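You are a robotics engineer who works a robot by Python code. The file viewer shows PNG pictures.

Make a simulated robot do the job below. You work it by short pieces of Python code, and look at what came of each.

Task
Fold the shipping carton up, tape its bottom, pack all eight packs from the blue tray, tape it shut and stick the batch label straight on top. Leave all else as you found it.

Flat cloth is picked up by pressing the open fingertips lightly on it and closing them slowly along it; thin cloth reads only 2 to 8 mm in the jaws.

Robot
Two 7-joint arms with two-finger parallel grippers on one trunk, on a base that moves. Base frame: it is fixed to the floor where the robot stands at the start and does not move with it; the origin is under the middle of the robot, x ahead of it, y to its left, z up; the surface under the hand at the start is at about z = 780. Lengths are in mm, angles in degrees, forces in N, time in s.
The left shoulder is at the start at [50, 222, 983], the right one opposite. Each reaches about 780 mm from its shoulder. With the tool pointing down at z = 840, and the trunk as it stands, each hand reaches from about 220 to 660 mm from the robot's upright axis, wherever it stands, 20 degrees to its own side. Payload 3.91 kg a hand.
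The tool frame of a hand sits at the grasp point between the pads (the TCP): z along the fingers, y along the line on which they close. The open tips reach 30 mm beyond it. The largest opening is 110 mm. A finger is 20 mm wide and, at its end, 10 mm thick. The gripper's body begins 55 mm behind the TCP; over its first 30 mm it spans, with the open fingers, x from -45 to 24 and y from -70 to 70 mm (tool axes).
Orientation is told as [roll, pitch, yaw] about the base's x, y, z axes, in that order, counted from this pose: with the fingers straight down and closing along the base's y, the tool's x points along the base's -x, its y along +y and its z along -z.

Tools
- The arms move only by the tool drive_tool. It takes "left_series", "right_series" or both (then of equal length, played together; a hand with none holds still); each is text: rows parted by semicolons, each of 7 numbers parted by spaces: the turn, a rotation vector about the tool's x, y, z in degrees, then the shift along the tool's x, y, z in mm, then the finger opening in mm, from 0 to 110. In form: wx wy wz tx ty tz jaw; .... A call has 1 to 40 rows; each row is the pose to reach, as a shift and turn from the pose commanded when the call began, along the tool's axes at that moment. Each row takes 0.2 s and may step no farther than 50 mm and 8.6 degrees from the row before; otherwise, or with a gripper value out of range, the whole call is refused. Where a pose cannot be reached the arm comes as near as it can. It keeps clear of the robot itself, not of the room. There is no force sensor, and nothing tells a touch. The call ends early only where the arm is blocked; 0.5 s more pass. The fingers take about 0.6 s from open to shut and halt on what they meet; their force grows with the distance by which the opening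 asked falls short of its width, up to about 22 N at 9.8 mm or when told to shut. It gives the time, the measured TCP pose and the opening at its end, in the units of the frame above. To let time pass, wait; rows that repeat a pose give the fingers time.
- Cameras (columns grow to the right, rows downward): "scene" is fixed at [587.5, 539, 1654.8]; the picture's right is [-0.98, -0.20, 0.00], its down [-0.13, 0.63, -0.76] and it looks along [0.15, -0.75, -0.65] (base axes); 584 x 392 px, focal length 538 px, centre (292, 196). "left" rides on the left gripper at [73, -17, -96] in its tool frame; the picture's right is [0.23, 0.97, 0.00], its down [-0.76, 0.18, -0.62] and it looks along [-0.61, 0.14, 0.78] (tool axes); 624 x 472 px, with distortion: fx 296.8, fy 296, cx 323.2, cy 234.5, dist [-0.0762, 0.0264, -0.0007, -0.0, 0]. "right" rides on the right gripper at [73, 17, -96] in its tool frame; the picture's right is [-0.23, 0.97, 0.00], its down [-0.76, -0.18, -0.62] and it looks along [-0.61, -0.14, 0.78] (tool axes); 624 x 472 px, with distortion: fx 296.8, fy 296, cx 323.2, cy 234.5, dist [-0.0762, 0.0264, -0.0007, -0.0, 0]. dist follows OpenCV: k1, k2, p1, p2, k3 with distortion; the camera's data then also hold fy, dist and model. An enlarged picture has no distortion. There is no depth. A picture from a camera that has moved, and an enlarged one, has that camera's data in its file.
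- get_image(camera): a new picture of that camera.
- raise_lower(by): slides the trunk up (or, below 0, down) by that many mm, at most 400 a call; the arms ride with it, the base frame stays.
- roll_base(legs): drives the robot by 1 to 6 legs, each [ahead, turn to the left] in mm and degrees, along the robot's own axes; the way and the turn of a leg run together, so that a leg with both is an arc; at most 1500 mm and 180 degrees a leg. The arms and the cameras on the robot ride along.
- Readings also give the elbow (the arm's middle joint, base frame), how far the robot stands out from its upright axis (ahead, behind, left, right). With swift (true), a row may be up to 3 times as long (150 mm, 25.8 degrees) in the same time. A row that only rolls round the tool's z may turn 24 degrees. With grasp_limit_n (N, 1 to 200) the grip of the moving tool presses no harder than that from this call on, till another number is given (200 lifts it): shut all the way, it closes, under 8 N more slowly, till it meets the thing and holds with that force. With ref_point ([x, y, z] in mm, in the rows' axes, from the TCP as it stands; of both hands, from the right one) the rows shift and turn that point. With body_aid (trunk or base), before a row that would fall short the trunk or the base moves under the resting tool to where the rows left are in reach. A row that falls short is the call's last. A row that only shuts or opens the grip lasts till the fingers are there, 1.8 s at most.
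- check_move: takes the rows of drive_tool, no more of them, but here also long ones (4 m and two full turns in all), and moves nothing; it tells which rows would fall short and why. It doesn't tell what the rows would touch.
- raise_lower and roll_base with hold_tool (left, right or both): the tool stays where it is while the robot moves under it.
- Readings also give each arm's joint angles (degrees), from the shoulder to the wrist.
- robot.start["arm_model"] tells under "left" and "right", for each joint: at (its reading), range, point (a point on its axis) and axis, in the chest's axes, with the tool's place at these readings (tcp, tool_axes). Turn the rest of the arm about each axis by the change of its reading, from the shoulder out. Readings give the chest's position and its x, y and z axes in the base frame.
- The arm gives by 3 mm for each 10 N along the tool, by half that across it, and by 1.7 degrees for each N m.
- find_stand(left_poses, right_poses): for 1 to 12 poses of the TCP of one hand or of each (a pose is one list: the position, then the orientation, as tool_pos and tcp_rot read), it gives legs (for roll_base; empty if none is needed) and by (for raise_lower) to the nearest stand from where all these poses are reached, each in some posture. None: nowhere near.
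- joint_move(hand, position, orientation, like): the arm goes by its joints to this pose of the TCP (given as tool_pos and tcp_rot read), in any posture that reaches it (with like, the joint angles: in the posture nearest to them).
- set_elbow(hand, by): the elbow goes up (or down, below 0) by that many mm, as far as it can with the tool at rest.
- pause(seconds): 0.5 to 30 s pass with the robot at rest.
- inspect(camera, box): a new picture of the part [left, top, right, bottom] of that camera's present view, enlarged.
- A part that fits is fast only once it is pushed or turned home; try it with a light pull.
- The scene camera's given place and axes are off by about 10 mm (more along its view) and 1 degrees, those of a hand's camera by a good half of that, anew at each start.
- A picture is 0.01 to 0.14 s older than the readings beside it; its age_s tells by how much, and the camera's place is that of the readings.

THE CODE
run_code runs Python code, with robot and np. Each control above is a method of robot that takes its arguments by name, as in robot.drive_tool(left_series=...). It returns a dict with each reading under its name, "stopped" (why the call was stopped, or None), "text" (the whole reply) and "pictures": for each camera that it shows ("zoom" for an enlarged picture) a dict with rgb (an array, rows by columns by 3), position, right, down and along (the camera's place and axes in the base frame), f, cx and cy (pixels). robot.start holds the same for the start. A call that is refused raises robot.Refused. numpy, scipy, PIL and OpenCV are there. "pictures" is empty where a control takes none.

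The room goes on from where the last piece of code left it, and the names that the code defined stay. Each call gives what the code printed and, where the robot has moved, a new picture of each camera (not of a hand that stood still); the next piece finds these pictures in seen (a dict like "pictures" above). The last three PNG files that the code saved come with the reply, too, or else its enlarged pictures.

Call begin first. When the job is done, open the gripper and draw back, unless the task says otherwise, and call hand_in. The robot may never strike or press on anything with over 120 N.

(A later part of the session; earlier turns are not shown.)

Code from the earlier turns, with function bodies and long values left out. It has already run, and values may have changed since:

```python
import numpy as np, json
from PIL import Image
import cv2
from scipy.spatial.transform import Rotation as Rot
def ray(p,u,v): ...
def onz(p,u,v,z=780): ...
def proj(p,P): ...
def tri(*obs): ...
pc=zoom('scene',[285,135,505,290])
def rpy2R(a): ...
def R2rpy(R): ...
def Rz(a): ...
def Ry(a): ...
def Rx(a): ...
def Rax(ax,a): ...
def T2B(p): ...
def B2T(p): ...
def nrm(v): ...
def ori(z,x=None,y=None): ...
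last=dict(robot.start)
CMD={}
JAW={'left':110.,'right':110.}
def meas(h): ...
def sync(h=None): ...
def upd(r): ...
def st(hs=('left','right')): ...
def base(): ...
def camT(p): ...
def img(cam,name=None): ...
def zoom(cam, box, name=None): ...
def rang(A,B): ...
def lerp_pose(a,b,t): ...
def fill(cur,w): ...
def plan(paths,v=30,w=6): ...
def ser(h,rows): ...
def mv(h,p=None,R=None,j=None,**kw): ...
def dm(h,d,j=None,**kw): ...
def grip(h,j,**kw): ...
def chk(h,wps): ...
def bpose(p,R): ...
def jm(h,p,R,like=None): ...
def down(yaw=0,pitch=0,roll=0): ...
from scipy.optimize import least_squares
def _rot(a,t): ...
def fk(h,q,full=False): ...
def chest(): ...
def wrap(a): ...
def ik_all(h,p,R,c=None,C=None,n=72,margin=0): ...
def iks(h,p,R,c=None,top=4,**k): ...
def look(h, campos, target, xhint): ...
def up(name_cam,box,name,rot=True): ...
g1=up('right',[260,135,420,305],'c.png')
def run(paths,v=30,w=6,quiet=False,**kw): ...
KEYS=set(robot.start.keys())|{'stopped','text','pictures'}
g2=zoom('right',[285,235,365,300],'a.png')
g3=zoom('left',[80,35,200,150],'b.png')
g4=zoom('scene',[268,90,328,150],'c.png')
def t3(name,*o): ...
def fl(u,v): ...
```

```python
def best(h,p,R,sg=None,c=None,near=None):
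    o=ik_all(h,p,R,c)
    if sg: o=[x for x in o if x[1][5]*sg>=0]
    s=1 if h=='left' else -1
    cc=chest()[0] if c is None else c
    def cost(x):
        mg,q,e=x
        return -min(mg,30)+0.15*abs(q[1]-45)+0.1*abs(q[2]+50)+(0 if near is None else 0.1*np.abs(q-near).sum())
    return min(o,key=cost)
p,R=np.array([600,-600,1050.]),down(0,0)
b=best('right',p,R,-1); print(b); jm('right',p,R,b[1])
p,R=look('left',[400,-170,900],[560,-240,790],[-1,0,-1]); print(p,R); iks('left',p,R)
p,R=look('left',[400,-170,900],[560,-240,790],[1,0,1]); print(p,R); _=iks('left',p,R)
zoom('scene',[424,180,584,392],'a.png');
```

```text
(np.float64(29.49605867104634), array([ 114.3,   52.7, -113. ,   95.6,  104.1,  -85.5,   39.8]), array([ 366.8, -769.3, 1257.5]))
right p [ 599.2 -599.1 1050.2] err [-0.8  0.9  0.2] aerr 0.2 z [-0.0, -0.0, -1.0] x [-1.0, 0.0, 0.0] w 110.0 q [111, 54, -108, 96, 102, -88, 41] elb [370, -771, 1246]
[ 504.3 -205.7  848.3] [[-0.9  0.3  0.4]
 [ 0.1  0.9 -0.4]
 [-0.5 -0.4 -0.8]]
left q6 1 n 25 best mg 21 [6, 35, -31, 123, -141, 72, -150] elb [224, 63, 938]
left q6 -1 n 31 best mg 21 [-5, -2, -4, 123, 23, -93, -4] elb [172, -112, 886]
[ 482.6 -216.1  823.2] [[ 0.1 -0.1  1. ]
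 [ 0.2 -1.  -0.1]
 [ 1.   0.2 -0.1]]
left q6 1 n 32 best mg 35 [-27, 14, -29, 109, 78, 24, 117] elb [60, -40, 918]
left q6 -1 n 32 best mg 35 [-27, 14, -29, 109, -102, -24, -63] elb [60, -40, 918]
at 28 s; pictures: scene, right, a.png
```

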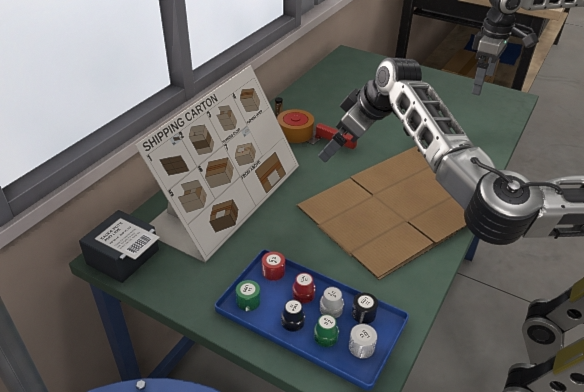

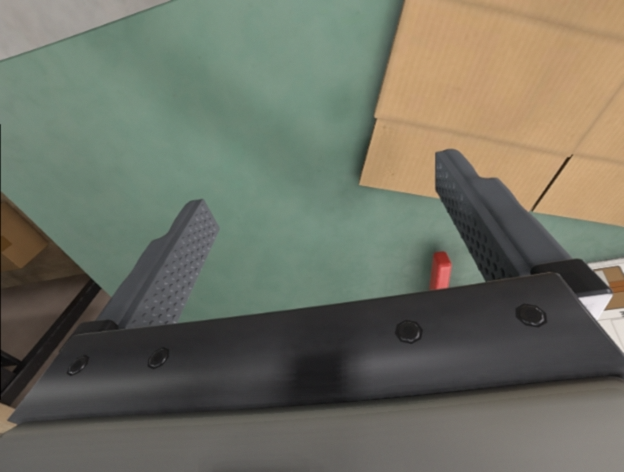

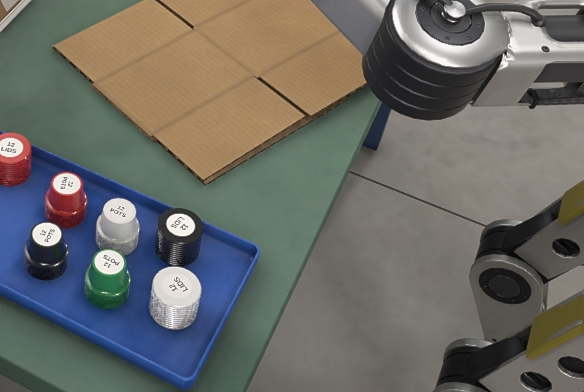

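```python
p,R=look('left',[380,-170,900],[560,-240,790],[-1,0,-1])
pp=p+[30,30,150]
b=best('left',pp,R,-1); print(b); jm('left',pp,R,b[1])
chk('left',[(p,R)])
mv('left',p,R,v=25)
e1=img('left')
```

```text
(np.float64(8.946780801059447), array([ 45.5,  60.2, -47.2, 135.1,  65.3, -71. ,  52.9]), array([ 301.8,  151.8, 1081.3]))
left p [ 517.1 -172.  1003.5] err [-0.6  0.5  0.1] aerr 0.3 z [0.42, -0.43, -0.8] x [-0.86, 0.08, -0.5] w 110.0 q [45, 60, -47, 135, 65, -71, 54] elb [299, 153, 1082]
every row is in reach
left p [ 487.7 -202.1  852.1] err [-0.   0.4 -1.3] aerr 0.3 z [0.42, -0.43, -0.8] x [-0.86, 0.09, -0.5] w 110.0 q [24, 54, -59, 128, 34, -56, 56] elb [265, 132, 1013]
at 35 s; pictures: scene, left
```

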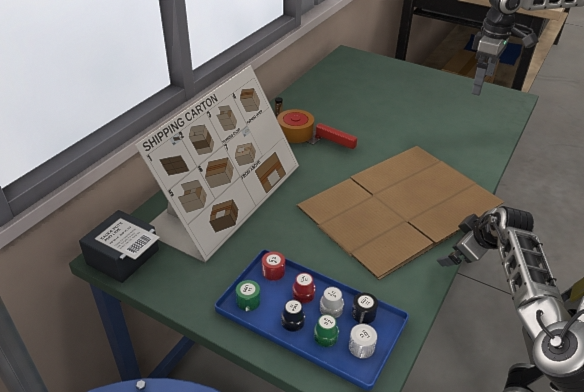

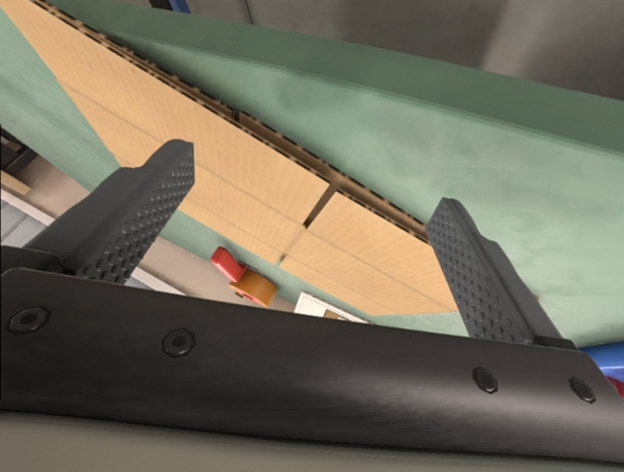

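```python
z1=zoom('left',[215,90,375,230],'a.png')
z2=zoom('left',[0,0,200,130],'b.png')
z3=zoom('left',[310,160,450,270],'c.png')
```

```text
at 35 s; pictures: a.png, b.png, c.png
```

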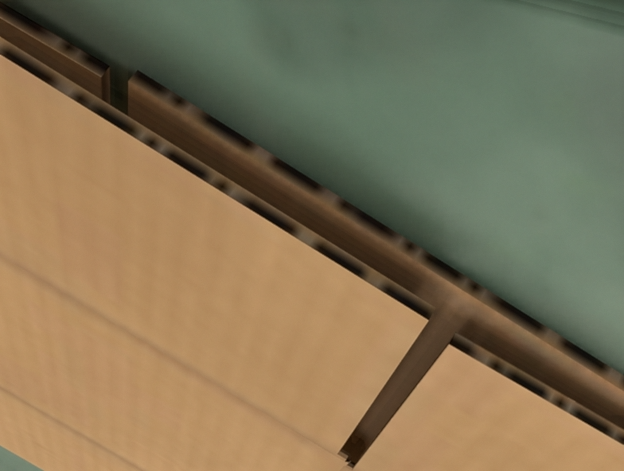

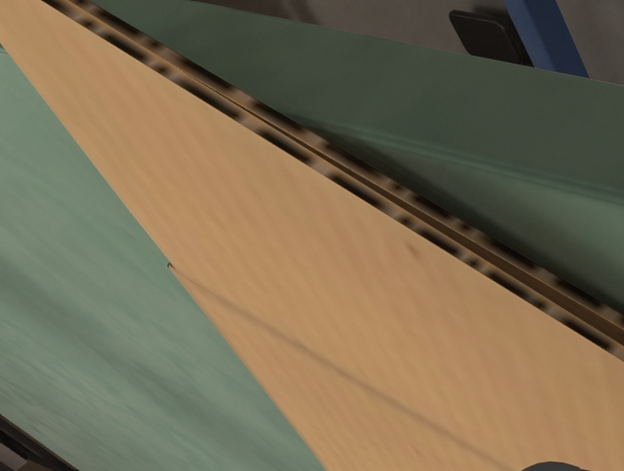

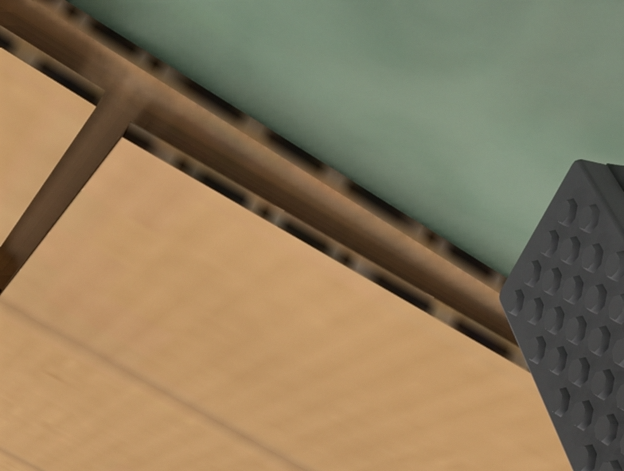

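```python
mv('left',CMD['left'][0]+[30,30,170],quiet=True)
def zoom_at(cam,P,half=(140,106),name=None):
    p=img(cam); u,v=proj(p,P); H,W=p['rgb'].shape[:2]
    l=int(np.clip(u-half[0],0,W-2*half[0])); t=int(np.clip(v-half[1],0,H-2*half[1]))
    return zoom(cam,[l,t,l+2*half[0],t+2*half[1]],name)
CAL=[]
SG=np.array([1000,-120,900.])
def reach_ok(h,p,R):
    cur=(np.array(p,float),R,JAW[h]); r=robot.check_move(**{h+'_series':ser(h,[cur])}); return 'every row is in reach' in r['text']
for cp,xh in [([560,-100,1120],[-1,0,-1]),([620,80,1130],[-1,0.8,-1]),([640,-220,1150],[-1,-1.0,-1]),([660,-60,1030],[-1,1.5,-1]),([540,40,1010],[-1,-1.2,-1]),([700,-80,1230],[-1,0,-0.3])]:
    p,R=look('left',cp,SG,xh)
    if not reach_ok('left',p,R): print('skip',cp); continue
    mv('left',p,R,quiet=True); CAL.append(('left',zoom_at('left',SG,(190,143)))); print(cp,p)
p,R=np.array([560,60,1080.]),down(0,-20); mv('left',p,R)
Image.fromarray(np.vstack([np.hstack([cv2.resize(c[1]['rgb'],(416,314)) for c in (CAL*2)[i:i+3]]) for i in (0,3)])).save('a.png')
```

```text
[560, -100, 1120] [ 675.4 -100.2 1081. ]
[620, 80, 1130] [ 722.1   28.2 1088.3]
[640, -220, 1150] [ 740.7 -180.5 1094.1]
[660, -60, 1030] [ 775.   -88.7 1001.8]
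[540, 40, 1010] [657.7  16.1 989.8]
skip [700, -80, 1230]
left p [ 561.    58.6 1080.3] err [ 1.  -1.4  0.3] aerr 0.4 z [0.34, 0.01, -0.94] x [-0.94, -0.0, -0.34] w 110.0 q [63, 77, -44, 112, 81, -93, 31] elb [255, 188, 1157]
at 53 s; pictures: scene, left, a.png
```

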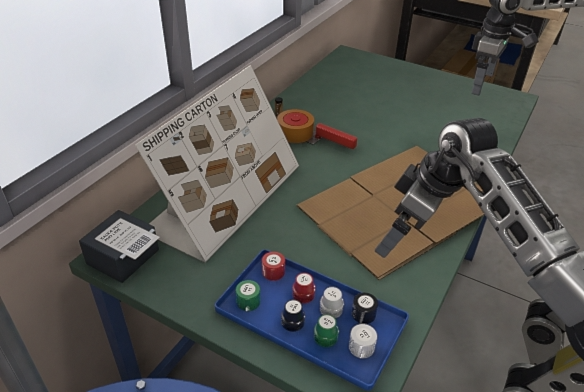

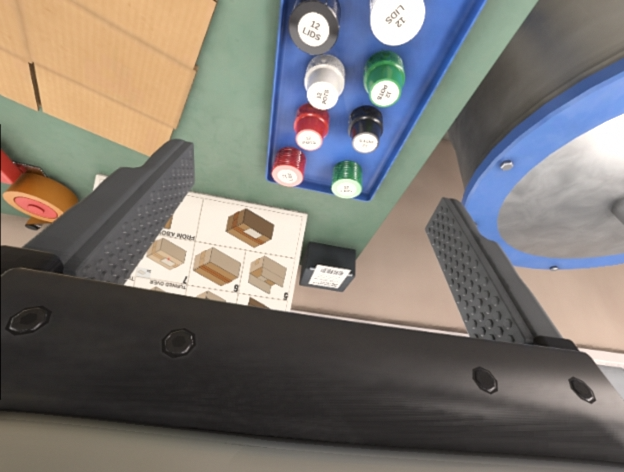

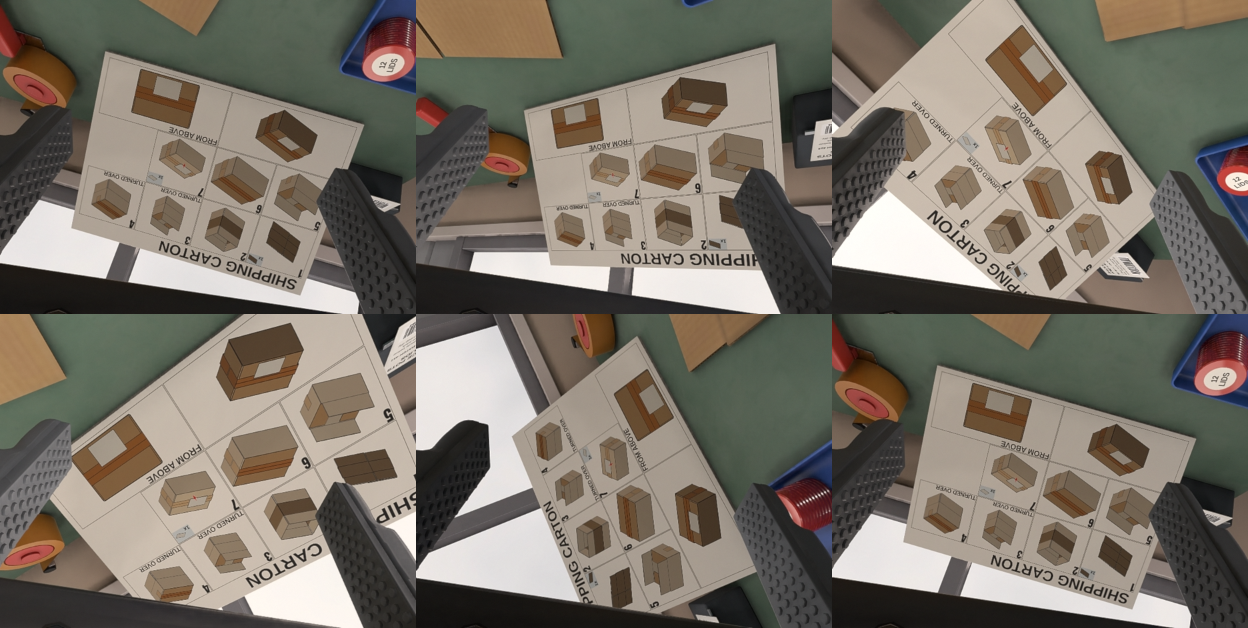

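```python
def collect(h,lst):
    for cp,xh in lst:
        p,R=look(h,cp,SG,xh)
        if not reach_ok(h,p,R): print('skip',cp); continue
        mv(h,p,R,quiet=True); CAL.append((h,zoom_at(h,SG,(190,143)))); print(cp,p)
collect('left',[([600,-20,1080],[0,1,0]),([620,-40,1150],[1,1,1]),([620,-60,1150],[1,0,1]),([600,-20,1080],[0,1,0])])
p,R=np.array([540,100,1080.]),down(0,-20); mv('left',p,R)
CAL.append(('scene',zoom('scene',[110,55,330,265])))
collect('right',[([580,-420,1100],[-1,0,-1]),([660,-330,1080],[-1,-1,-1]),([600,-300,1140],[-0.5,1,-1]),([600,-330,1000],[-1,0,-1]),([620,-400,1100],[-0.3,-1,0]),([620,-350,1150],[0.3,-1,1]),([620,-300,1170],[1,0,1]),([620,-400,1100],[-0.3,-1,0])])
mv('right',[600,-600,1050.],down(0,0))
print(len(CAL))
```

```text
[600, -20, 1080] [ 705.6  -63.2 1037.4]
[620, -40, 1150] [ 711.3  -74.3 1077.1]
[620, -60, 1150] [ 710.1  -80.7 1070.8]
[600, -20, 1080] [ 705.6  -63.2 1037.4]
left p [ 540.7  100.2 1079.3] err [ 0.7  0.2 -0.7] aerr 0.2 z [0.35, 0.0, -0.94] x [-0.94, -0.0, -0.35] w 110.0 q [60, 86, -45, 111, 86, -87, 24] elb [214, 198, 1183]
[580, -420, 1100] [ 681.9 -361.  1068.8]
[660, -330, 1080] [ 760.  -269.2 1046.3]
[600, -300, 1140] [ 706.  -269.7 1088.3]
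[600, -330, 1000] [ 711.7 -283.1  987.5]
[620, -400, 1100] [ 705.4 -321.1 1063.8]
[620, -350, 1150] [ 698.8 -283.4 1085.4]
[620, -300, 1170] [ 700.5 -251.4 1092.6]
[620, -400, 1100] [ 705.4 -321.1 1063.8]
right p [ 600.7 -598.1 1050.1] err [0.7 1.9 0.1] aerr 0.1 z [-0.0, 0.0, -1.0] x [-1.0, -0.0, 0.0] w 110.0 q [90, 55, -80, 96, 91, -100, 42] elb [374, -773, 1196]
18
at 92 s; pictures: scene, left, 109_zoom.png, 113_zoom.png, 117_zoom.png
```

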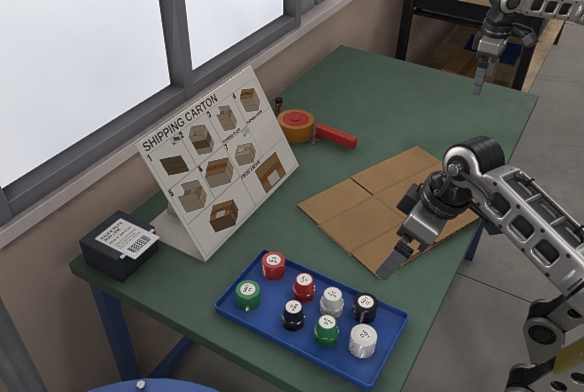

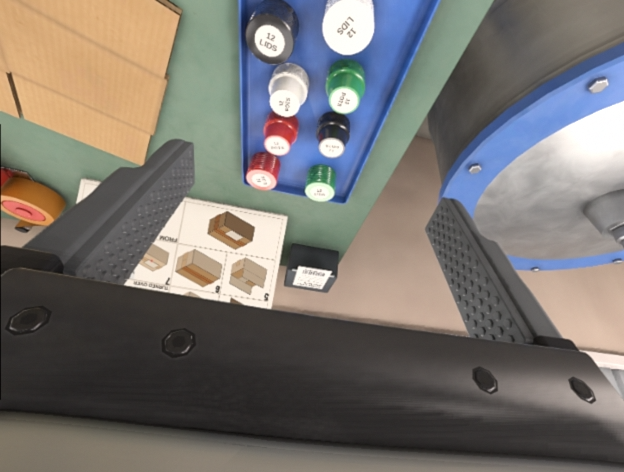

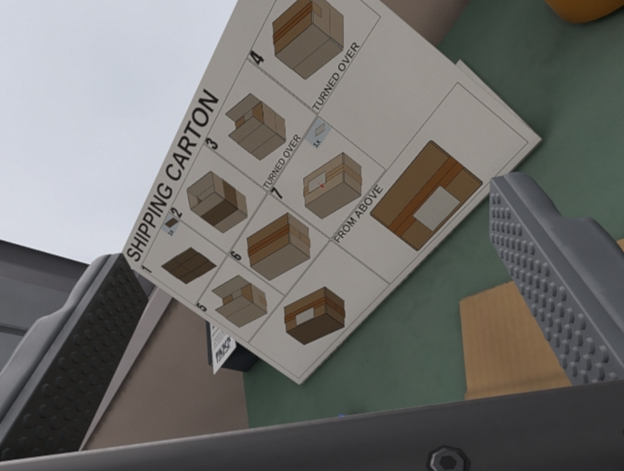

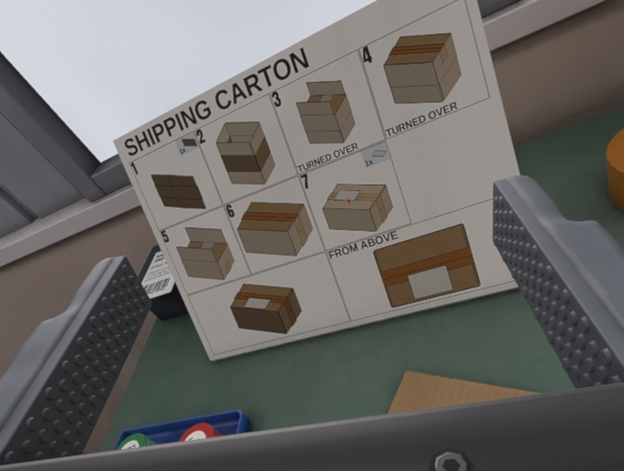

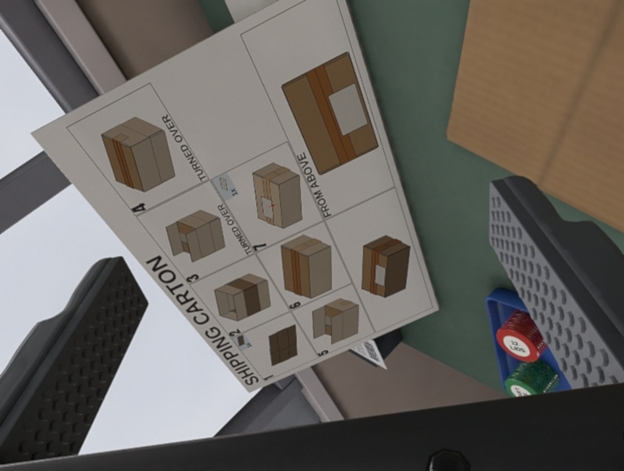

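```python
Ra=CAL[-1][1]; Rb=CAL[-2][1]; La=CAL[0][1]
A_=t3('bl',(Ra,438,309),(Rb,212,358),(La,545,185)); 
B_=t3('tl',(Ra,250,391),(Rb,114,139),(La,452,440))
C_=t3('tr',(Ra,31,133),(La,108,340))
eu=nrm(C_-B_); ev=nrm((A_-B_)-eu*((A_-B_)@eu)); print(eu,ev,np.linalg.norm(C_-B_),np.linalg.norm(A_-B_))
def Hplane(p,O,e1,e2,s):
    Rc=np.array([p['right'],p['down'],p['along']]); K=np.array([[p['f'],0,p['cx']],[0,p.get('fy',p['f']),p['cy']],[0,0,1]])
    return K@Rc@np.array([e1/s,e2/s,O-p['position']]).T
sift=cv2.SIFT_create(); F=[]
for h,p in CAL:
    H=Hplane(p,B_-30*eu-30*ev,eu,ev,1.5)
    im=cv2.warpPerspective(p['rgb'],H,(740,560),flags=cv2.INTER_CUBIC|cv2.WARP_INVERSE_MAP)
    F.append((H,cv2.cvtColor(im,cv2.COLOR_RGB2GRAY)))
ref=F[-2][1]
pts=cv2.goodFeaturesToTrack(ref,120,0.03,18)[:,0]; pts=pts[(pts[:,0]>55)&(pts[:,0]<630)&(pts[:,1]>55)&(pts[:,1]<470)]
k0,d0=sift.detectAndCompute(ref,None); OBS=[]
for i,(H,g) in enumerate(F):
    k,d=sift.detectAndCompute(g,None); m=[a for a,b in cv2.BFMatcher().knnMatch(d0,d,k=2) if a.distance<0.75*b.distance]
    G,inl=cv2.findHomography(np.array([k0[a.queryIdx].pt for a in m]),np.array([k[a.trainIdx].pt for a in m]),cv2.RANSAC,2.0)
    g2_=cv2.warpPerspective(g,G,(740,560),flags=cv2.INTER_CUBIC|cv2.WARP_INVERSE_MAP); n=0
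    for j,(x,y) in enumerate(pts.astype(int)):
        r_=cv2.matchTemplate(g2_[y-18:y+19,x-18:x+19],ref[y-14:y+15,x-14:x+15],cv2.TM_CCOEFF_NORMED); iy,ix=np.unravel_index(r_.argmax(),r_.shape)
        if r_.max()<0.85 or not(0<ix<8 and 0<iy<8): continue
        dx=0.5*(r_[iy,ix-1]-r_[iy,ix+1])/(r_[iy,ix-1]-2*r_[iy,ix]+r_[iy,ix+1]); dy=0.5*(r_[iy-1,ix]-r_[iy+1,ix])/(r_[iy-1,ix]-2*r_[iy,ix]+r_[iy+1,ix])
        q=H@G@np.array([x+ix-4+dx,y+iy-4+dy,1]); OBS.append((i,j,q[0]/q[2],q[1]/q[2])); n+=1
    print(i,CAL[i][0],inl.sum(),n,end=' | ')
OBS=np.array(OBS)
```

```text
bl [980.6 105.  773.6] [3.5, 6.2, 4.4]
tl [1143.4  110.5 1039.5] [4.3, 4.9, 0.8]
tr [1124.7 -327.1 1041.4] [0.1, 0.1]
[-0. -1.  0.] [-0.5  0.  -0.9] 437.9643359716105 311.833238510051
0 left 323 67 | 1 left 266 58 | 2 left 266 62 | 3 left 218 55 | 4 left 280 62 | 5 left 300 68 | 6 left 293 59 | 7 left 273 63 | 8 left 290 68 | 9 scene 201 66 | 10 right 327 68 | 11 right 373 66 | 12 right 368 62 | 13 right 398 67 | 14 right 388 68 | 15 right 399 68 | 16 right 1197 68 | 17 right 379 68 |
at 92 s; pictures: none, as the robot has not moved
```

```python
def corr(p,d):
    q=dict(p); Rc=np.array([p['right'],p['down'],p['along']]).T
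    q['position']=np.array(p['position'])+Rc@d[:3]; Rn=Rc@Rot.from_rotvec(np.radians(d[3:6])).as_matrix()
    q['right'],q['down'],q['along']=Rn.T; return q
names=['left','right','scene']; NV=len(CAL)
P2=pts.astype(int)/1.5
def resid(x,final=False):
    O=x[18:21]; Rp=Rot.from_rotvec(x[21:24]).as_matrix(); e1=Rp@eu; e2=Rp@ev
    ab=P2+x[24:24+2*len(P2)].reshape(-1,2); X=O+ab[:,:1]*e1+ab[:,1:]*e2
    per=x[24+2*len(P2):].reshape(-1,6); res=[]
    for i,(h,p) in enumerate(CAL):
        k=names.index(h); q=corr(p,x[6*k:6*k+6]+per[i]); o=OBS[OBS[:,0]==i]
        c=(X[o[:,1].astype(int)]-q['position'])@np.array([q['right'],q['down'],q['along']]).T
        res.append(((c[:,:2]/c[:,2:]*q['f']+[q['cx'],q['cy']])-o[:,2:]).ravel())
    if final: return res,per
    return np.concatenate(res+[(per/[0.6,0.6,0.6,0.08,0.08,0.08]).ravel()*0.3,x[24:24+2*len(P2)]/10*0.3,x[:18]/np.array([6,6,6,.6,.6,.6]*2+[10,10,20,1,1,1])*0.3])
x0=np.zeros(24+2*len(P2)+6*NV); x0[18:21]=B_-30*eu-30*ev
sol=least_squares(resid,x0,loss='soft_l1',f_scale=0.5,max_nfev=30)
res,per=resid(sol.x,True); print([round(float(np.sqrt((r**2).mean())),2) for r in res])
np.set_printoptions(precision=2); print(sol.x[:18].reshape(3,6)); print(per.std(0)); print(sol.x[18:24])
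cov=np.linalg.inv(sol.jac.T@sol.jac)*0.09; print(np.sqrt(np.diag(cov))[:18].reshape(3,6)); np.set_printoptions(precision=1)
DC={n:sol.x[6*k:6*k+6].copy() for k,n in enumerate(names)}
for nm,a,b,c in [('hub',(474,106),(283,308),(277,184)),('roller',(217,394),(248,414),(166,62)),('bladetip',(308,343),(295,417),(154,93)),('bladeroot',(277,336),(268,401),(179,90))]:
    G2,G3,G4=corr(g2,DC['right']),corr(g3,DC['left']),corr(g4,DC['scene'])
    t3(nm,(G2,*a),(G3,*b)); t3(nm+' +scene',(G2,*a),(G3,*b),(G4,*c))
```

```text
[0.04, 0.06, 0.04, 0.07, 0.04, 0.04, 0.04, 0.04, 0.04, 0.06, 0.05, 0.13, 0.03, 0.03, 0.04, 0.04, 0.05, 0.04]
[[  2.1    0.24   8.41  -0.02  -0.14  -0.46]
 [  3.47  -1.22  -1.16  -0.26  -0.39  -0.82]
 [ -7.79   2.9  -22.74   0.44  -0.27  -1.15]]
[1.1  0.54 4.2  0.05 0.06 0.11]
[1140.7   139.4  1072.53    0.02   -0.03    0.05]
[[ 0.41  0.56  2.39  0.04  0.05  0.1 ]
 [ 0.43  0.59  2.59  0.04  0.05  0.1 ]
 [ 3.95  2.4  23.1   0.13  0.11  0.45]]
hub [1067.  -461.7  836. ] [0.4, 0.4]
hub +scene [1065.  -461.4  836. ] [1.0, 1.7, 2.4]
roller [1168.  -530.   834.6] [0.4, 0.4]
roller +scene [1165.6 -529.5  834.7] [1.7, 1.1, 2.3]
bladetip [1160.2 -502.8  832.9] [0.0, 0.0]
bladetip +scene [1156.2 -502.4  833.9] [1.6, 2.1, 2.5]
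bladeroot [1151.2 -511.8  833.2] [0.2, 0.2]
bladeroot +scene [1147.8 -511.4  833.8] [1.3, 2.0, 2.5]
at 92 s; pictures: none, as the robot has not moved
```

```python
np.set_printoptions(precision=2); print(per)
def resid2(x):
    r=resid(x); n=2*len(OBS); a=r[:n]; a=np.sign(a)*np.sqrt(2*0.01*(np.sqrt(1+a*a/0.01)-1)); return np.concatenate([a,r[n:]])
sol=least_squares(resid2,sol.x,max_nfev=30)
res,per=resid(sol.x,True); print([round(float(np.sqrt((r**2).mean())),2) for r in res]); print(per); print(sol.x[:18].reshape(3,6))
np.set_printoptions(precision=1)
```

```text
[[ -0.49   0.33  -0.04  -0.04  -0.13   0.02]
 [  1.98   0.62  -0.52  -0.09   0.13  -0.01]
 [ -0.93  -0.82   0.26   0.03  -0.02  -0.  ]
 [  0.25  -0.1    1.72  -0.03   0.01  -0.01]
 [  1.26   0.59  -0.29  -0.02   0.05   0.02]
 [ -0.49  -0.04  -0.84   0.     0.    -0.03]
 [  0.5   -0.19   0.45   0.07   0.03   0.07]
 [ -0.37  -0.08  -0.25   0.06  -0.05  -0.04]
 [ -0.42  -0.06   0.52   0.02  -0.02  -0.03]
 [ -3.19   0.11 -18.     0.     0.02  -0.41]
 [ -0.72   0.84  -0.84   0.02  -0.01  -0.08]
 [  0.17   0.28   1.28   0.02  -0.01  -0.08]
 [ -0.18   0.72   0.88  -0.03  -0.06   0.04]
 [ -0.41  -0.45   0.22   0.07  -0.03  -0.03]
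 [ -0.07  -0.95  -0.16  -0.01  -0.     0.05]
 [  1.59   0.28  -0.35  -0.11   0.14  -0.05]
 [  0.97   0.04  -0.39   0.02   0.04   0.03]
 [  0.26  -1.08  -0.23  -0.    -0.03   0.13]]
[0.03, 0.06, 0.05, 0.07, 0.03, 0.04, 0.05, 0.04, 0.05, 0.04, 0.04, 0.14, 0.03, 0.03, 0.04, 0.04, 0.05, 0.04]
[[-0.71  0.17 -0.04 -0.03 -0.13  0.02]
 [ 0.76  0.47 -0.18 -0.07  0.11 -0.02]
 [-0.37 -0.79 -0.05  0.04 -0.01  0.  ]
 [ 0.17  0.26  0.85 -0.04 -0.01 -0.01]
 [ 0.12 -0.06  0.09  0.03  0.03  0.01]
 [-0.31  0.19 -0.92 -0.02  0.   -0.03]
 [ 0.66 -0.17  0.36  0.05  0.04  0.08]
 [-0.08 -0.21 -0.4   0.06 -0.03 -0.03]
 [-0.21  0.14  0.39 -0.01 -0.02 -0.03]
 [-0.04 -0.   -0.03  0.   -0.   -0.01]
 [-0.15  0.01 -0.48  0.04  0.01 -0.06]
 [ 0.52  0.27  0.68  0.01  0.01 -0.08]
 [-0.35 -0.18  0.43  0.02 -0.06  0.04]
 [ 0.15 -0.74 -0.08  0.07 -0.   -0.02]
 [-0.2  -0.07  0.14 -0.03 -0.02  0.04]
 [ 0.28  0.77 -0.23 -0.12  0.11 -0.06]
 [-0.36  0.11 -0.51  0.02 -0.01  0.01]
 [ 0.15 -0.18  0.07 -0.02 -0.05  0.11]]
[[  2.02   0.7    9.42  -0.    -0.15  -0.37]
 [  4.38  -0.99   0.46  -0.27  -0.41  -0.73]
 [-11.5   -0.2  -31.03   0.35  -0.16  -1.53]]
at 92 s; pictures: none, as the robot has not moved
```

```python
DC={n:sol.x[6*k:6*k+6].copy() for k,n in enumerate(names)}
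SCOBS=OBS[OBS[:,0]==9]; x=sol.x
Rp=Rot.from_rotvec(x[21:24]).as_matrix(); ab=P2+x[24:24+2*len(P2)].reshape(-1,2); SIGNX=x[18:21]+ab[:,:1]*(Rp@eu)+ab[:,1:]*(Rp@ev)
def img(cam,name=None):
    r=robot.get_image(camera=cam); p=corr(camT(r['pictures'][cam]),DC[cam]); p['cam']=cam
    if name: Image.fromarray(p['rgb']).save(name)
    return p
def zoom(cam, box, name=None):
    r=robot.inspect(camera=cam, box=[int(b) for b in box]); raw=camT(r['pictures']['zoom']); p=corr(raw,DC[cam]); p['cam']=cam; p['raw']=raw
    if name: Image.fromarray(p['rgb']).save(name)
    return p
pL,RL=look('left',[600,0,1150],[690,-120,780],[-1,0,0]); pR,RR=look('right',[560,-450,1200],[660,-290,780],[-1,0,0])
print(pL,pR)
run({'left':[(pL,RL)],'right':[(pR,RR)]})
vL=zoom('left',[130,0,530,300],'a.png'); vR=zoom('right',[130,0,530,300],'b.png')
```

```text
[ 643.5  -30.8 1040.5] [ 602.6 -413.6 1091.8]
left p [ 641.4  -28.6 1040.9] err [-2.1  2.1  0.4] aerr 0.2 z [-0.27, -0.42, -0.87] x [-0.96, 0.08, 0.26] w 110.0 q [80, 41, -65, 56, 103, -110, 18] elb [412, 83, 1156]
right p [ 603.7 -410.9 1092.8] err [1.2 2.7 1. ] aerr 0.5 z [-0.29, 0.46, -0.84] x [-0.96, -0.11, 0.27] w 110.0 q [87, 32, -72, 78, 116, -96, 49] elb [448, -683, 1180]
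at 94 s; pictures: scene, right, left, a.png, b.png
```

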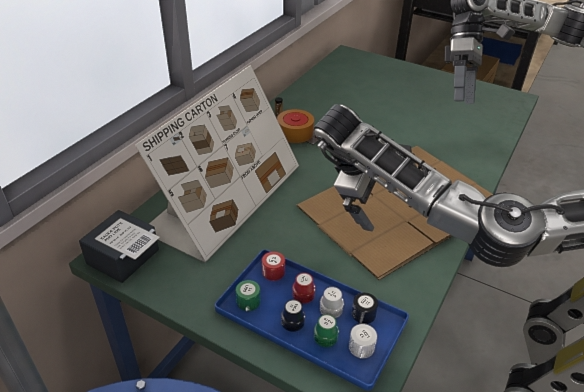

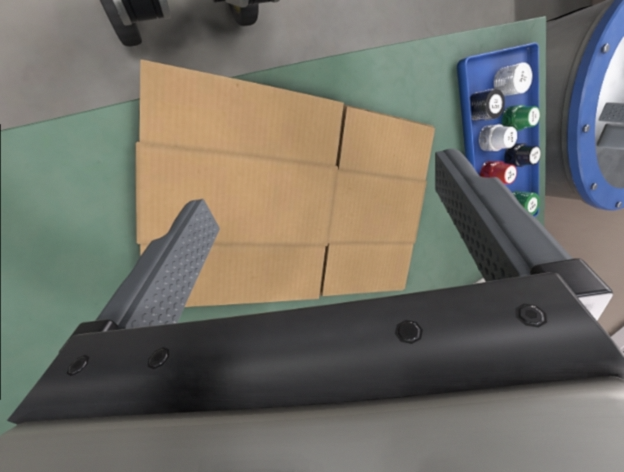

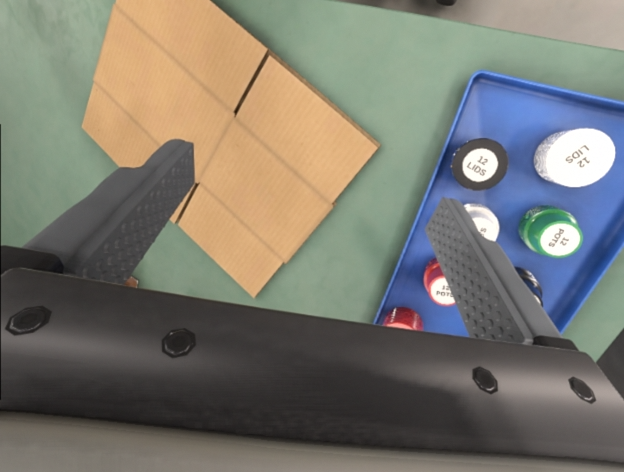

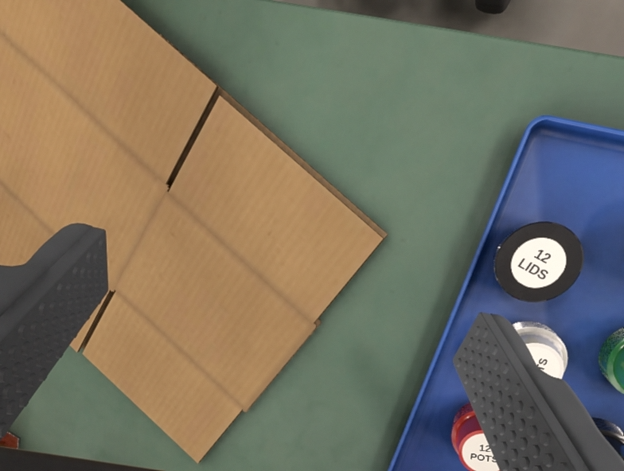

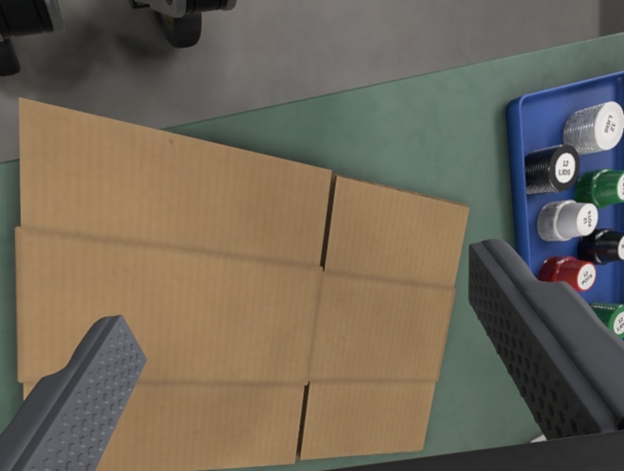

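```python
def projN(p,X):
    X=np.array(X,float).reshape(-1,3); c=(X-p['position'])@np.array([p['right'],p['down'],p['along']]).T
    x=c[:,0]/c[:,2]; y=c[:,1]/c[:,2]
    if p.get('dist') is not None:
        k1,k2,p1,p2,k3=p['dist']; r2=x*x+y*y; f=1+k1*r2+k2*r2*r2
        x,y=x*f+2*p1*x*y+p2*(r2+2*x*x), y*f+p1*(r2+2*y*y)+2*p2*x*y
    uv=np.stack([p['cx']+p['f']*x,p['cy']+p.get('fy',p['f'])*y],1); uv[c[:,2]<1]=-1e4
    return uv
def ortho(p,z,xr,yr,s=1.5,grid=50,name=None):
    # up = +X, left = +Y
    xs=np.arange(xr[1],xr[0],-1/s); ys=np.arange(yr[1],yr[0],-1/s); XX,YY=np.meshgrid(xs,ys,indexing='ij')
    uv=projN(p,np.stack([XX.ravel(),YY.ravel(),np.full(XX.size,z)],1)).astype(np.float32).reshape(len(xs),len(ys),2)
    im=cv2.remap(p['rgb'],uv[...,0],uv[...,1],cv2.INTER_CUBIC); ov=im.copy()
    for g in range(int(np.ceil(xr[0]/grid))*grid,int(xr[1])+1,grid):
        r=int(round((xr[1]-g)*s)); cv2.line(ov,(0,r),(im.shape[1],r),(0,255,255),1); cv2.putText(im,str(g),(2,r-2),0,0.4,(255,255,0),1);cv2.putText(ov,str(g),(2,r-2),0,0.4,(255,255,0),1)
    for g in range(int(np.ceil(yr[0]/grid))*grid,int(yr[1])+1,grid):
        c=int(round((yr[1]-g)*s)); cv2.line(ov,(c,0),(c,im.shape[0]),(0,255,255),1); cv2.putText(im,str(g),(c+2,12),0,0.4,(255,255,0),1);cv2.putText(ov,str(g),(c+2,12),0,0.4,(255,255,0),1)
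    im=cv2.addWeighted(im,0.7,ov,0.3,0)
    if name: Image.fromarray(im).save(name)
    return im
K={}
K['c3']=t3('c3 top',(vL,382,239),(vR,468,209))
K['s2']=t3('slot2 W',(vL,221,95),(vR,337,176))
K['s2in']=t3('slot2in',(vL,169,190),(vR,324,269))
K['s1in']=t3('slot1in',(vL,112,292),(vR,308,382))
K['e1']=t3('e1',(vL,247,412),(vR,437,381))
K['e2']=t3('e2',(vL,318,323),(vR,455,288))
K['c1']=t3('c1',(vL,199,462),(vR,423,450))
K['s1']=t3('slot1 W',(vL,83,352),(vR,301,460))
K['lid']=t3('blacklid',(vL,538,262),(vR,565,168))
print(onz(vR,20,98,786),onz(vR,15,227,786),onz(vR,17,382,786))
print('table edge',onz(vR,0,162),onz(vR,620,34),onz(vL,330,10),onz(vL,620,58))
ortho(vR,788,(420,920),(-560,20),name='a.png');
```

```text
c3 top [621.9 -63.9 784.9] [0.7, 0.7]
slot2 W [ 553.1 -223.4  790.6] [0.6, 0.6]
slot2in [ 634.9 -258.9  790.8] [0.4, 0.4]
slot1in [ 744.5 -306.9  792.3] [0.7, 0.7]
e1 [ 813.5 -138.5  783. ] [0.3, 0.3]
e2 [704.8 -94.7 783.7] [1.9, 1.9]
c1 [ 895.  -177.5  785.1] [2.1, 2.1]
slot1 W [ 826.4 -338.6  791.8] [2.2, 2.2]
blacklid [605.6  41.7 824.2] [0.7, 0.7]
[ 447.5 -464.4  786. ] [ 530.6 -504.3  786. ] [ 645.6 -553.3  786. ]
table edge [ 484.3 -495.5  780. ] [479.2 197.2 780. ] [ 481.9 -153.3  780. ] [480.4  40.4 780. ]
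at 94 s; pictures: a.png
```

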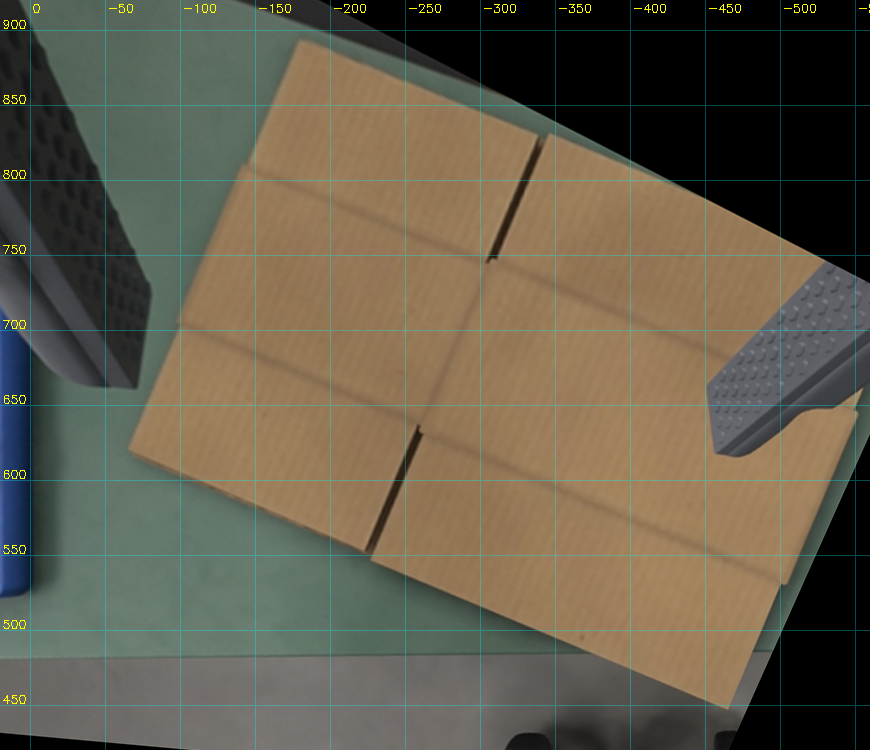

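```python
pcT=camT(pc); pt_=camT(robot.inspect(camera='scene',box=[205,240,415,392])['pictures']['zoom'])
G2,G3=corr(g2,DC['right']),corr(g3,DC['left'])
hub=tri((G2,474,106),(G3,283,308))[0]; rol=tri((G2,217,394),(G3,248,414))[0]
cor=[(pcT,K['c1'],(42,178)),(pcT,K['s2in'],(321,218)),(pcT,K['s1in'],(237,153)),(pcT,K['e1'],(97,228)),(pt_,K['lid'],(435,158)),(g4,hub,(277,184)),(g4,rol,(166,62)),(pcT,K['s2'],(388,271))]
def rs(d):
    r=[(projN(corr(CAL[9][1],d),SIGNX[SCOBS[:,1].astype(int)])-SCOBS[:,2:]).ravel()/CAL[9][1]['f']*1500*0.25]
    for p,X,uv in cor: r.append((projN(corr(p,d),X)[0]-uv)/p['f']*1400)
    return np.concatenate(r)
s_=least_squares(rs,np.zeros(6)); print(s_.x, rs(s_.x)[-16:]); DC['scene']=s_.x
ea=nrm(np.array([530.6,-504.3,0])-[704.8,-94.7,0]); eb=np.array([-ea[1],ea[0],0]); print(ea,eb,np.degrees(np.arctan2(eb[1],eb[0])))
Amid=np.array([759.,-117,0]); Cmid=np.array([588.,-529,0]); print(np.linalg.norm(Amid-Cmid))
up_=np.array([0,0,1.])
RA=ori([0,0,-1],x=-ea); RC=ori([0,0,-1],x=ea)
c=chest()[0]+[0,0,-110]
for z in (811,1000):
    iks('left',Amid-ea*15+[0,0,z],RA,c); iks('right',Cmid+ea*15+[0,0,z],RC,c)
iks('right',Cmid-ea*160+[0,0,990],RC,c);
```

```text
[ -5.9   3.2 -28.3   0.5  -0.4  -1.4] [ 1.5 -1.4 -1.4  0.5 -1.  -1.3 -1.2  2.3  1.  -1.7 -0.  -0.4  0.7 -0.1  0.7  1.6]
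[-0.4 -0.9  0. ] [ 0.9 -0.4  0. ] -23.039708294364406
446.07734755308974
left no IK
right q6 1 n 20 best mg 13 [53, 43, -55, 100, -115, 102, 159] elb [373, -735, 950]
right q6 -1 n 20 best mg 40 [90, 48, -105, 100, 88, -75, -14] elb [397, -752, 1074]
left no IK
right q6 1 n 20 best mg 16 [134, 40, -130, 98, -58, 79, 156] elb [362, -723, 1236]
right q6 -1 n 20 best mg 29 [126, 44, -118, 98, 115, -85, -21] elb [371, -739, 1204]
right q6 1 n 19 best mg 16 [124, 7, -130, 69, -44, 76, 156] elb [435, -566, 1235]
right q6 -1 n 19 best mg 31 [117, 12, -116, 69, 122, -83, -18] elb [449, -587, 1206]
at 94 s; pictures: 124_zoom.png
```

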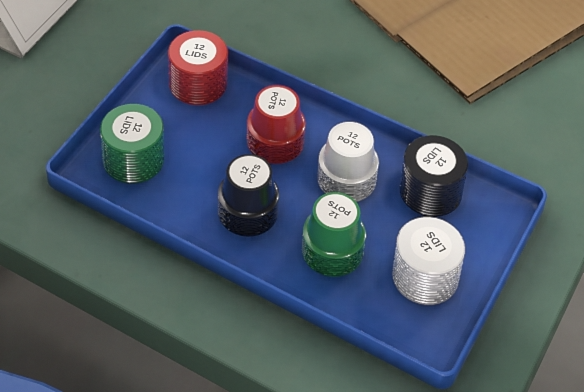

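```python
run({'left':[([660,-60,1050],RA,0)],'right':[([590,-520,1050],RC,0)]})
upd(robot.roll_base(legs=[[60,0]])); upd(robot.raise_lower(by=-100)); sync(); base()
PA=Amid+ea*25; PC=Cmid-ea*25
chk('left',[(PA+[0,0,900],RA),(PA+[0,0,815],RA)]); chk('right',[(PC+[0,0,900],RC),(PC+[0,0,815],RC)])
run({'left':[(PA+[0,0,850],RA,0)],'right':[(PC+[0,0,850],RC,0)]},v=20)
```

```text
left p [ 658.8  -59.  1050.1] err [-1.2  1.   0.1] aerr 0.2 z [0.0, 0.0, -1.0] x [0.39, 0.92, 0.0] w 0.0 q [89, 41, -78, 77, 86, -101, -78] elb [419, 86, 1188]
right p [ 590.8 -518.1 1049.1] err [ 0.8  1.9 -0.9] aerr 0.2 z [-0.0, -0.0, -1.0] x [-0.39, -0.92, 0.0] w 0.0 q [88, 45, -78, 99, 91, -101, -12] elb [409, -739, 1184]
base T [ 195.1 -321.3] hd 0.7 chest [ 193.4 -320.9 1087.2] trunk [-328.0, 154.0] out [590.0, 293.0, 472.0, 486.0] t 101.3
every row is in reach
every row is in reach
left p [ 748.4 -139.7  849.4] err [-0.8  0.3 -0.6] aerr 0.4 z [-0.0, 0.0, -1.0] x [0.39, 0.92, 0.0] w 0.0 q [80, 27, -80, 66, 80, -90, -75] elb [511, 22, 1042]
right p [ 597.6 -505.7  847.7] err [-0.2  0.3 -2.3] aerr 0.2 z [-0.0, -0.0, -1.0] x [-0.39, -0.92, 0.0] w 0.0 q [76, 49, -83, 113, 80, -90, -4] elb [449, -753, 1038]
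at 103 s; pictures: scene, right, left
```

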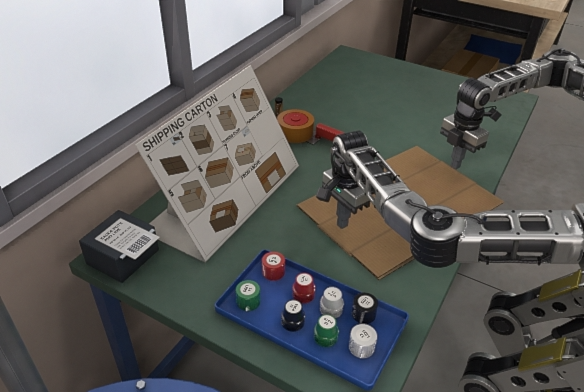

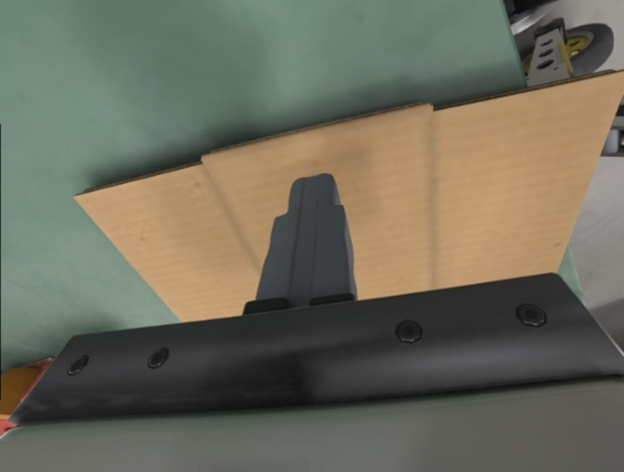

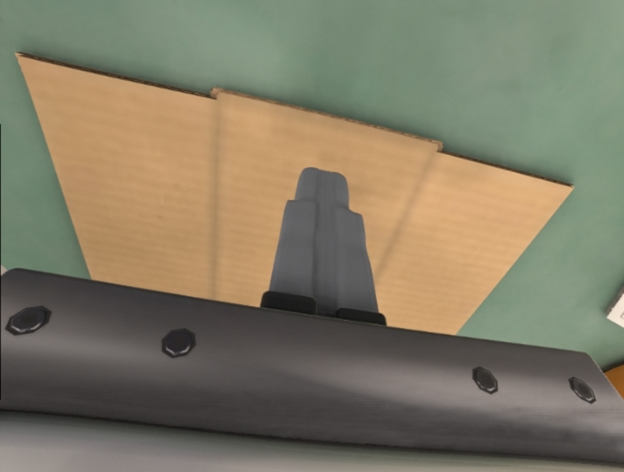

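```python
for z in (826,822,819,817,815,813,811):
    run({'left':[(PA+[0,0,z],)],'right':[(PC+[0,0,z],)]},v=10,quiet=True)
    print(z, meas('left')[0]-CMD['left'][0], meas('right')[0]-CMD['right'][0], last['chest position'][2])
    if min(meas('left')[0][2],meas('right')[0][2])-z>2.5: break
```

```text
826 [-0.1  1.2 -1. ] [-1.7 -0.7 -1.5] 1086.8
822 [0.5 2.  0.1] [-1.4  0.9 -0.4] 1087.0
819 [0.4 2.  3.3] [-1.4  0.9  2.3] 1087.0
817 [-0.9  2.1  2.6] [-1.4  0.9  4.7] 1087.0
at 106 s; pictures: scene, right, left
```

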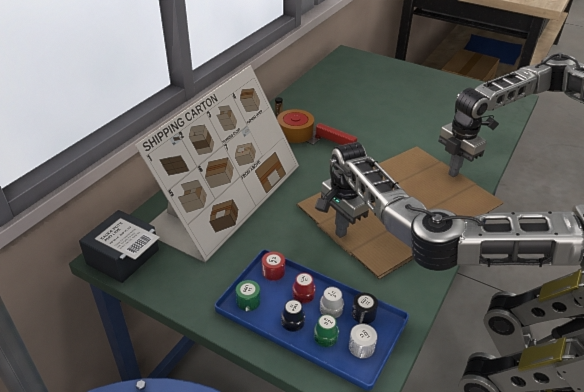

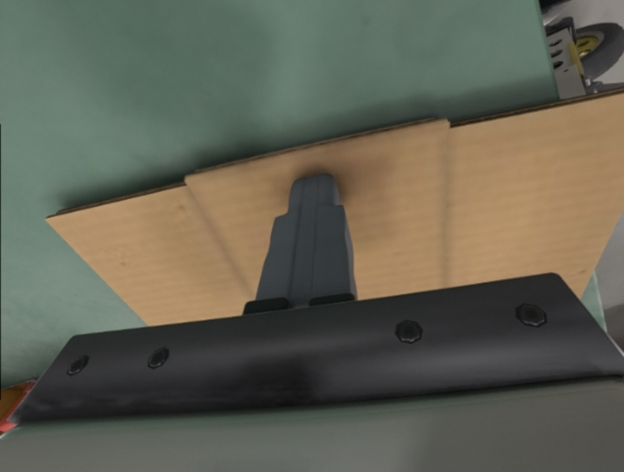

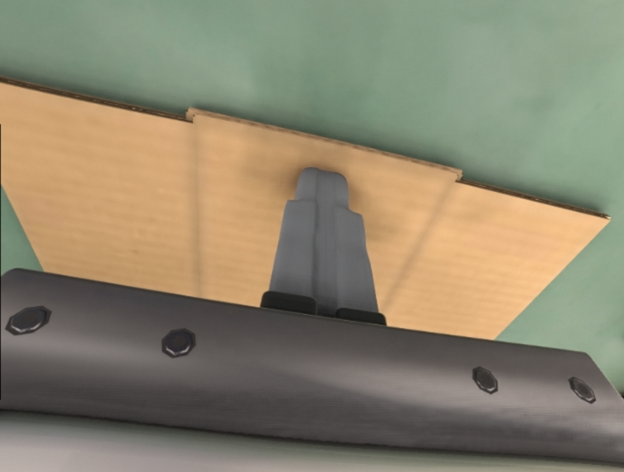

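```python
def totool(h,p,u,v,ax,val):
    P,R=meas(h); o,d=ray(p,u,v); o=R.T@(o-P); d=R.T@d; return o+d*(val-o[ax])/d[ax]
zr=zoom('right',[250,130,390,235],'a.png'); zl=zoom('left',[250,120,390,225],'b.png')
ir=img('right'); il=img('left')
print(totool('right',ir,313,175,0,10),totool('left',il,324,169,0,10))
print(t3('C near end',(ir,447,119),(vR,15,227)), t3('C far end',(ir,185,175),(vR,17,382)), t3('A near',(il,189,109),(vR,455,288)), t3('A far',(il,462,171),(vR,437,381)))
zoom('scene',[420,130,490,190],'c.png');
```

```text
[10.  -1.8 35.2] [10.   0.1 34.8]
C near end [ 530.8 -504.   788.2] [0.0, 0.0]
C far end [ 645.2 -552.7  787.2] [0.3, 0.3]
A near [704.9 -94.  785.3] [2.1, 2.1]
A far [ 813.8 -139.5  784.8] [0.9, 0.9]
[ 530.8 -504.   788.2] [ 645.2 -552.7  787.2] [704.9 -94.  785.3] [ 813.8 -139.5  784.8]
at 106 s; pictures: a.png, b.png, c.png
```

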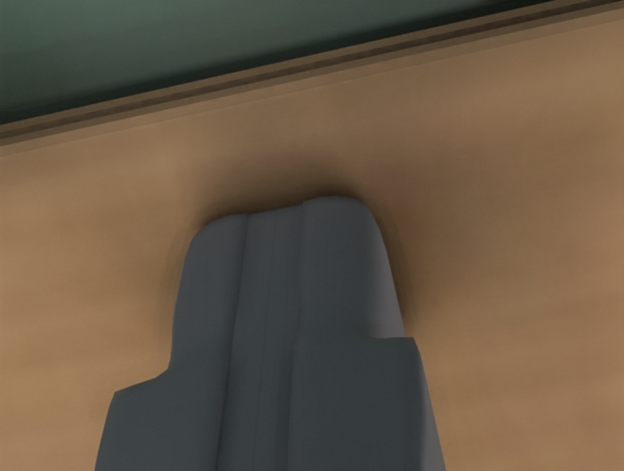

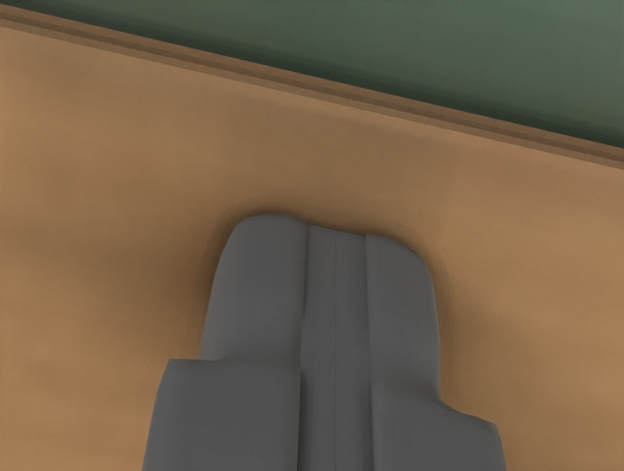

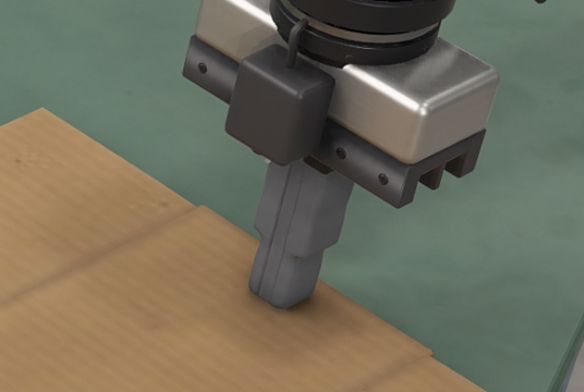

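```python
c0=(Amid+Cmid)/2; c1=np.array([655,-375,0.]); L=[];Rr=[]
for t in np.linspace(0,1,13):
    Q=Rz(23.04*t); c=c0+(c1-c0)*t
    L.append((c+Q@(PA-c0)+[0,0,818.5],Q@RA)); Rr.append((c+Q@(PC-c0)+[0,0,819],Q@RC))
chk('left',L);chk('right',Rr)
run({'left':L,'right':Rr},v=8)
run({'left':[(CMD['left'][0]+[0,0,40],)],'right':[(CMD['right'][0]+[0,0,40],)]},v=15)
sc=img('scene'); ortho(sc,787,(450,900),(-680,-50),name='a.png');
```

```text
every row is in reach
every row is in reach
left p [ 654.8 -174.1  820.7] err [1.7 2.9 2.2] aerr 0.6 z [0.01, 0.0, -1.0] x [-0.01, 1.0, 0.0] w 0.0 q [74, 35, -82, 94, 77, -89, -32] elb [483, 59, 1019]
right p [ 657. -570.  822.] err [0.1 3.  3. ] aerr 0.6 z [0.01, 0.01, -1.0] x [0.0, -1.0, -0.01] w 0.0 q [76, 52, -85, 96, 81, -84, -45] elb [438, -761, 1039]
left p [ 653.2 -176.   858.6] err [0.1 1.  0.1] aerr 0.3 z [0.01, -0.0, -1.0] x [-0.0, 1.0, -0.0] w 0.0 q [77, 36, -80, 96, 80, -93, -31] elb [488, 60, 1036]
right p [ 657.6 -573.4  857.9] err [ 0.6 -0.3 -1.1] aerr 0.2 z [-0.0, 0.0, -1.0] x [0.0, -1.0, -0.0] w 0.0 q [79, 52, -83, 98, 84, -90, -44] elb [442, -766, 1053]
at 112 s; pictures: scene, right, left, a.png
```

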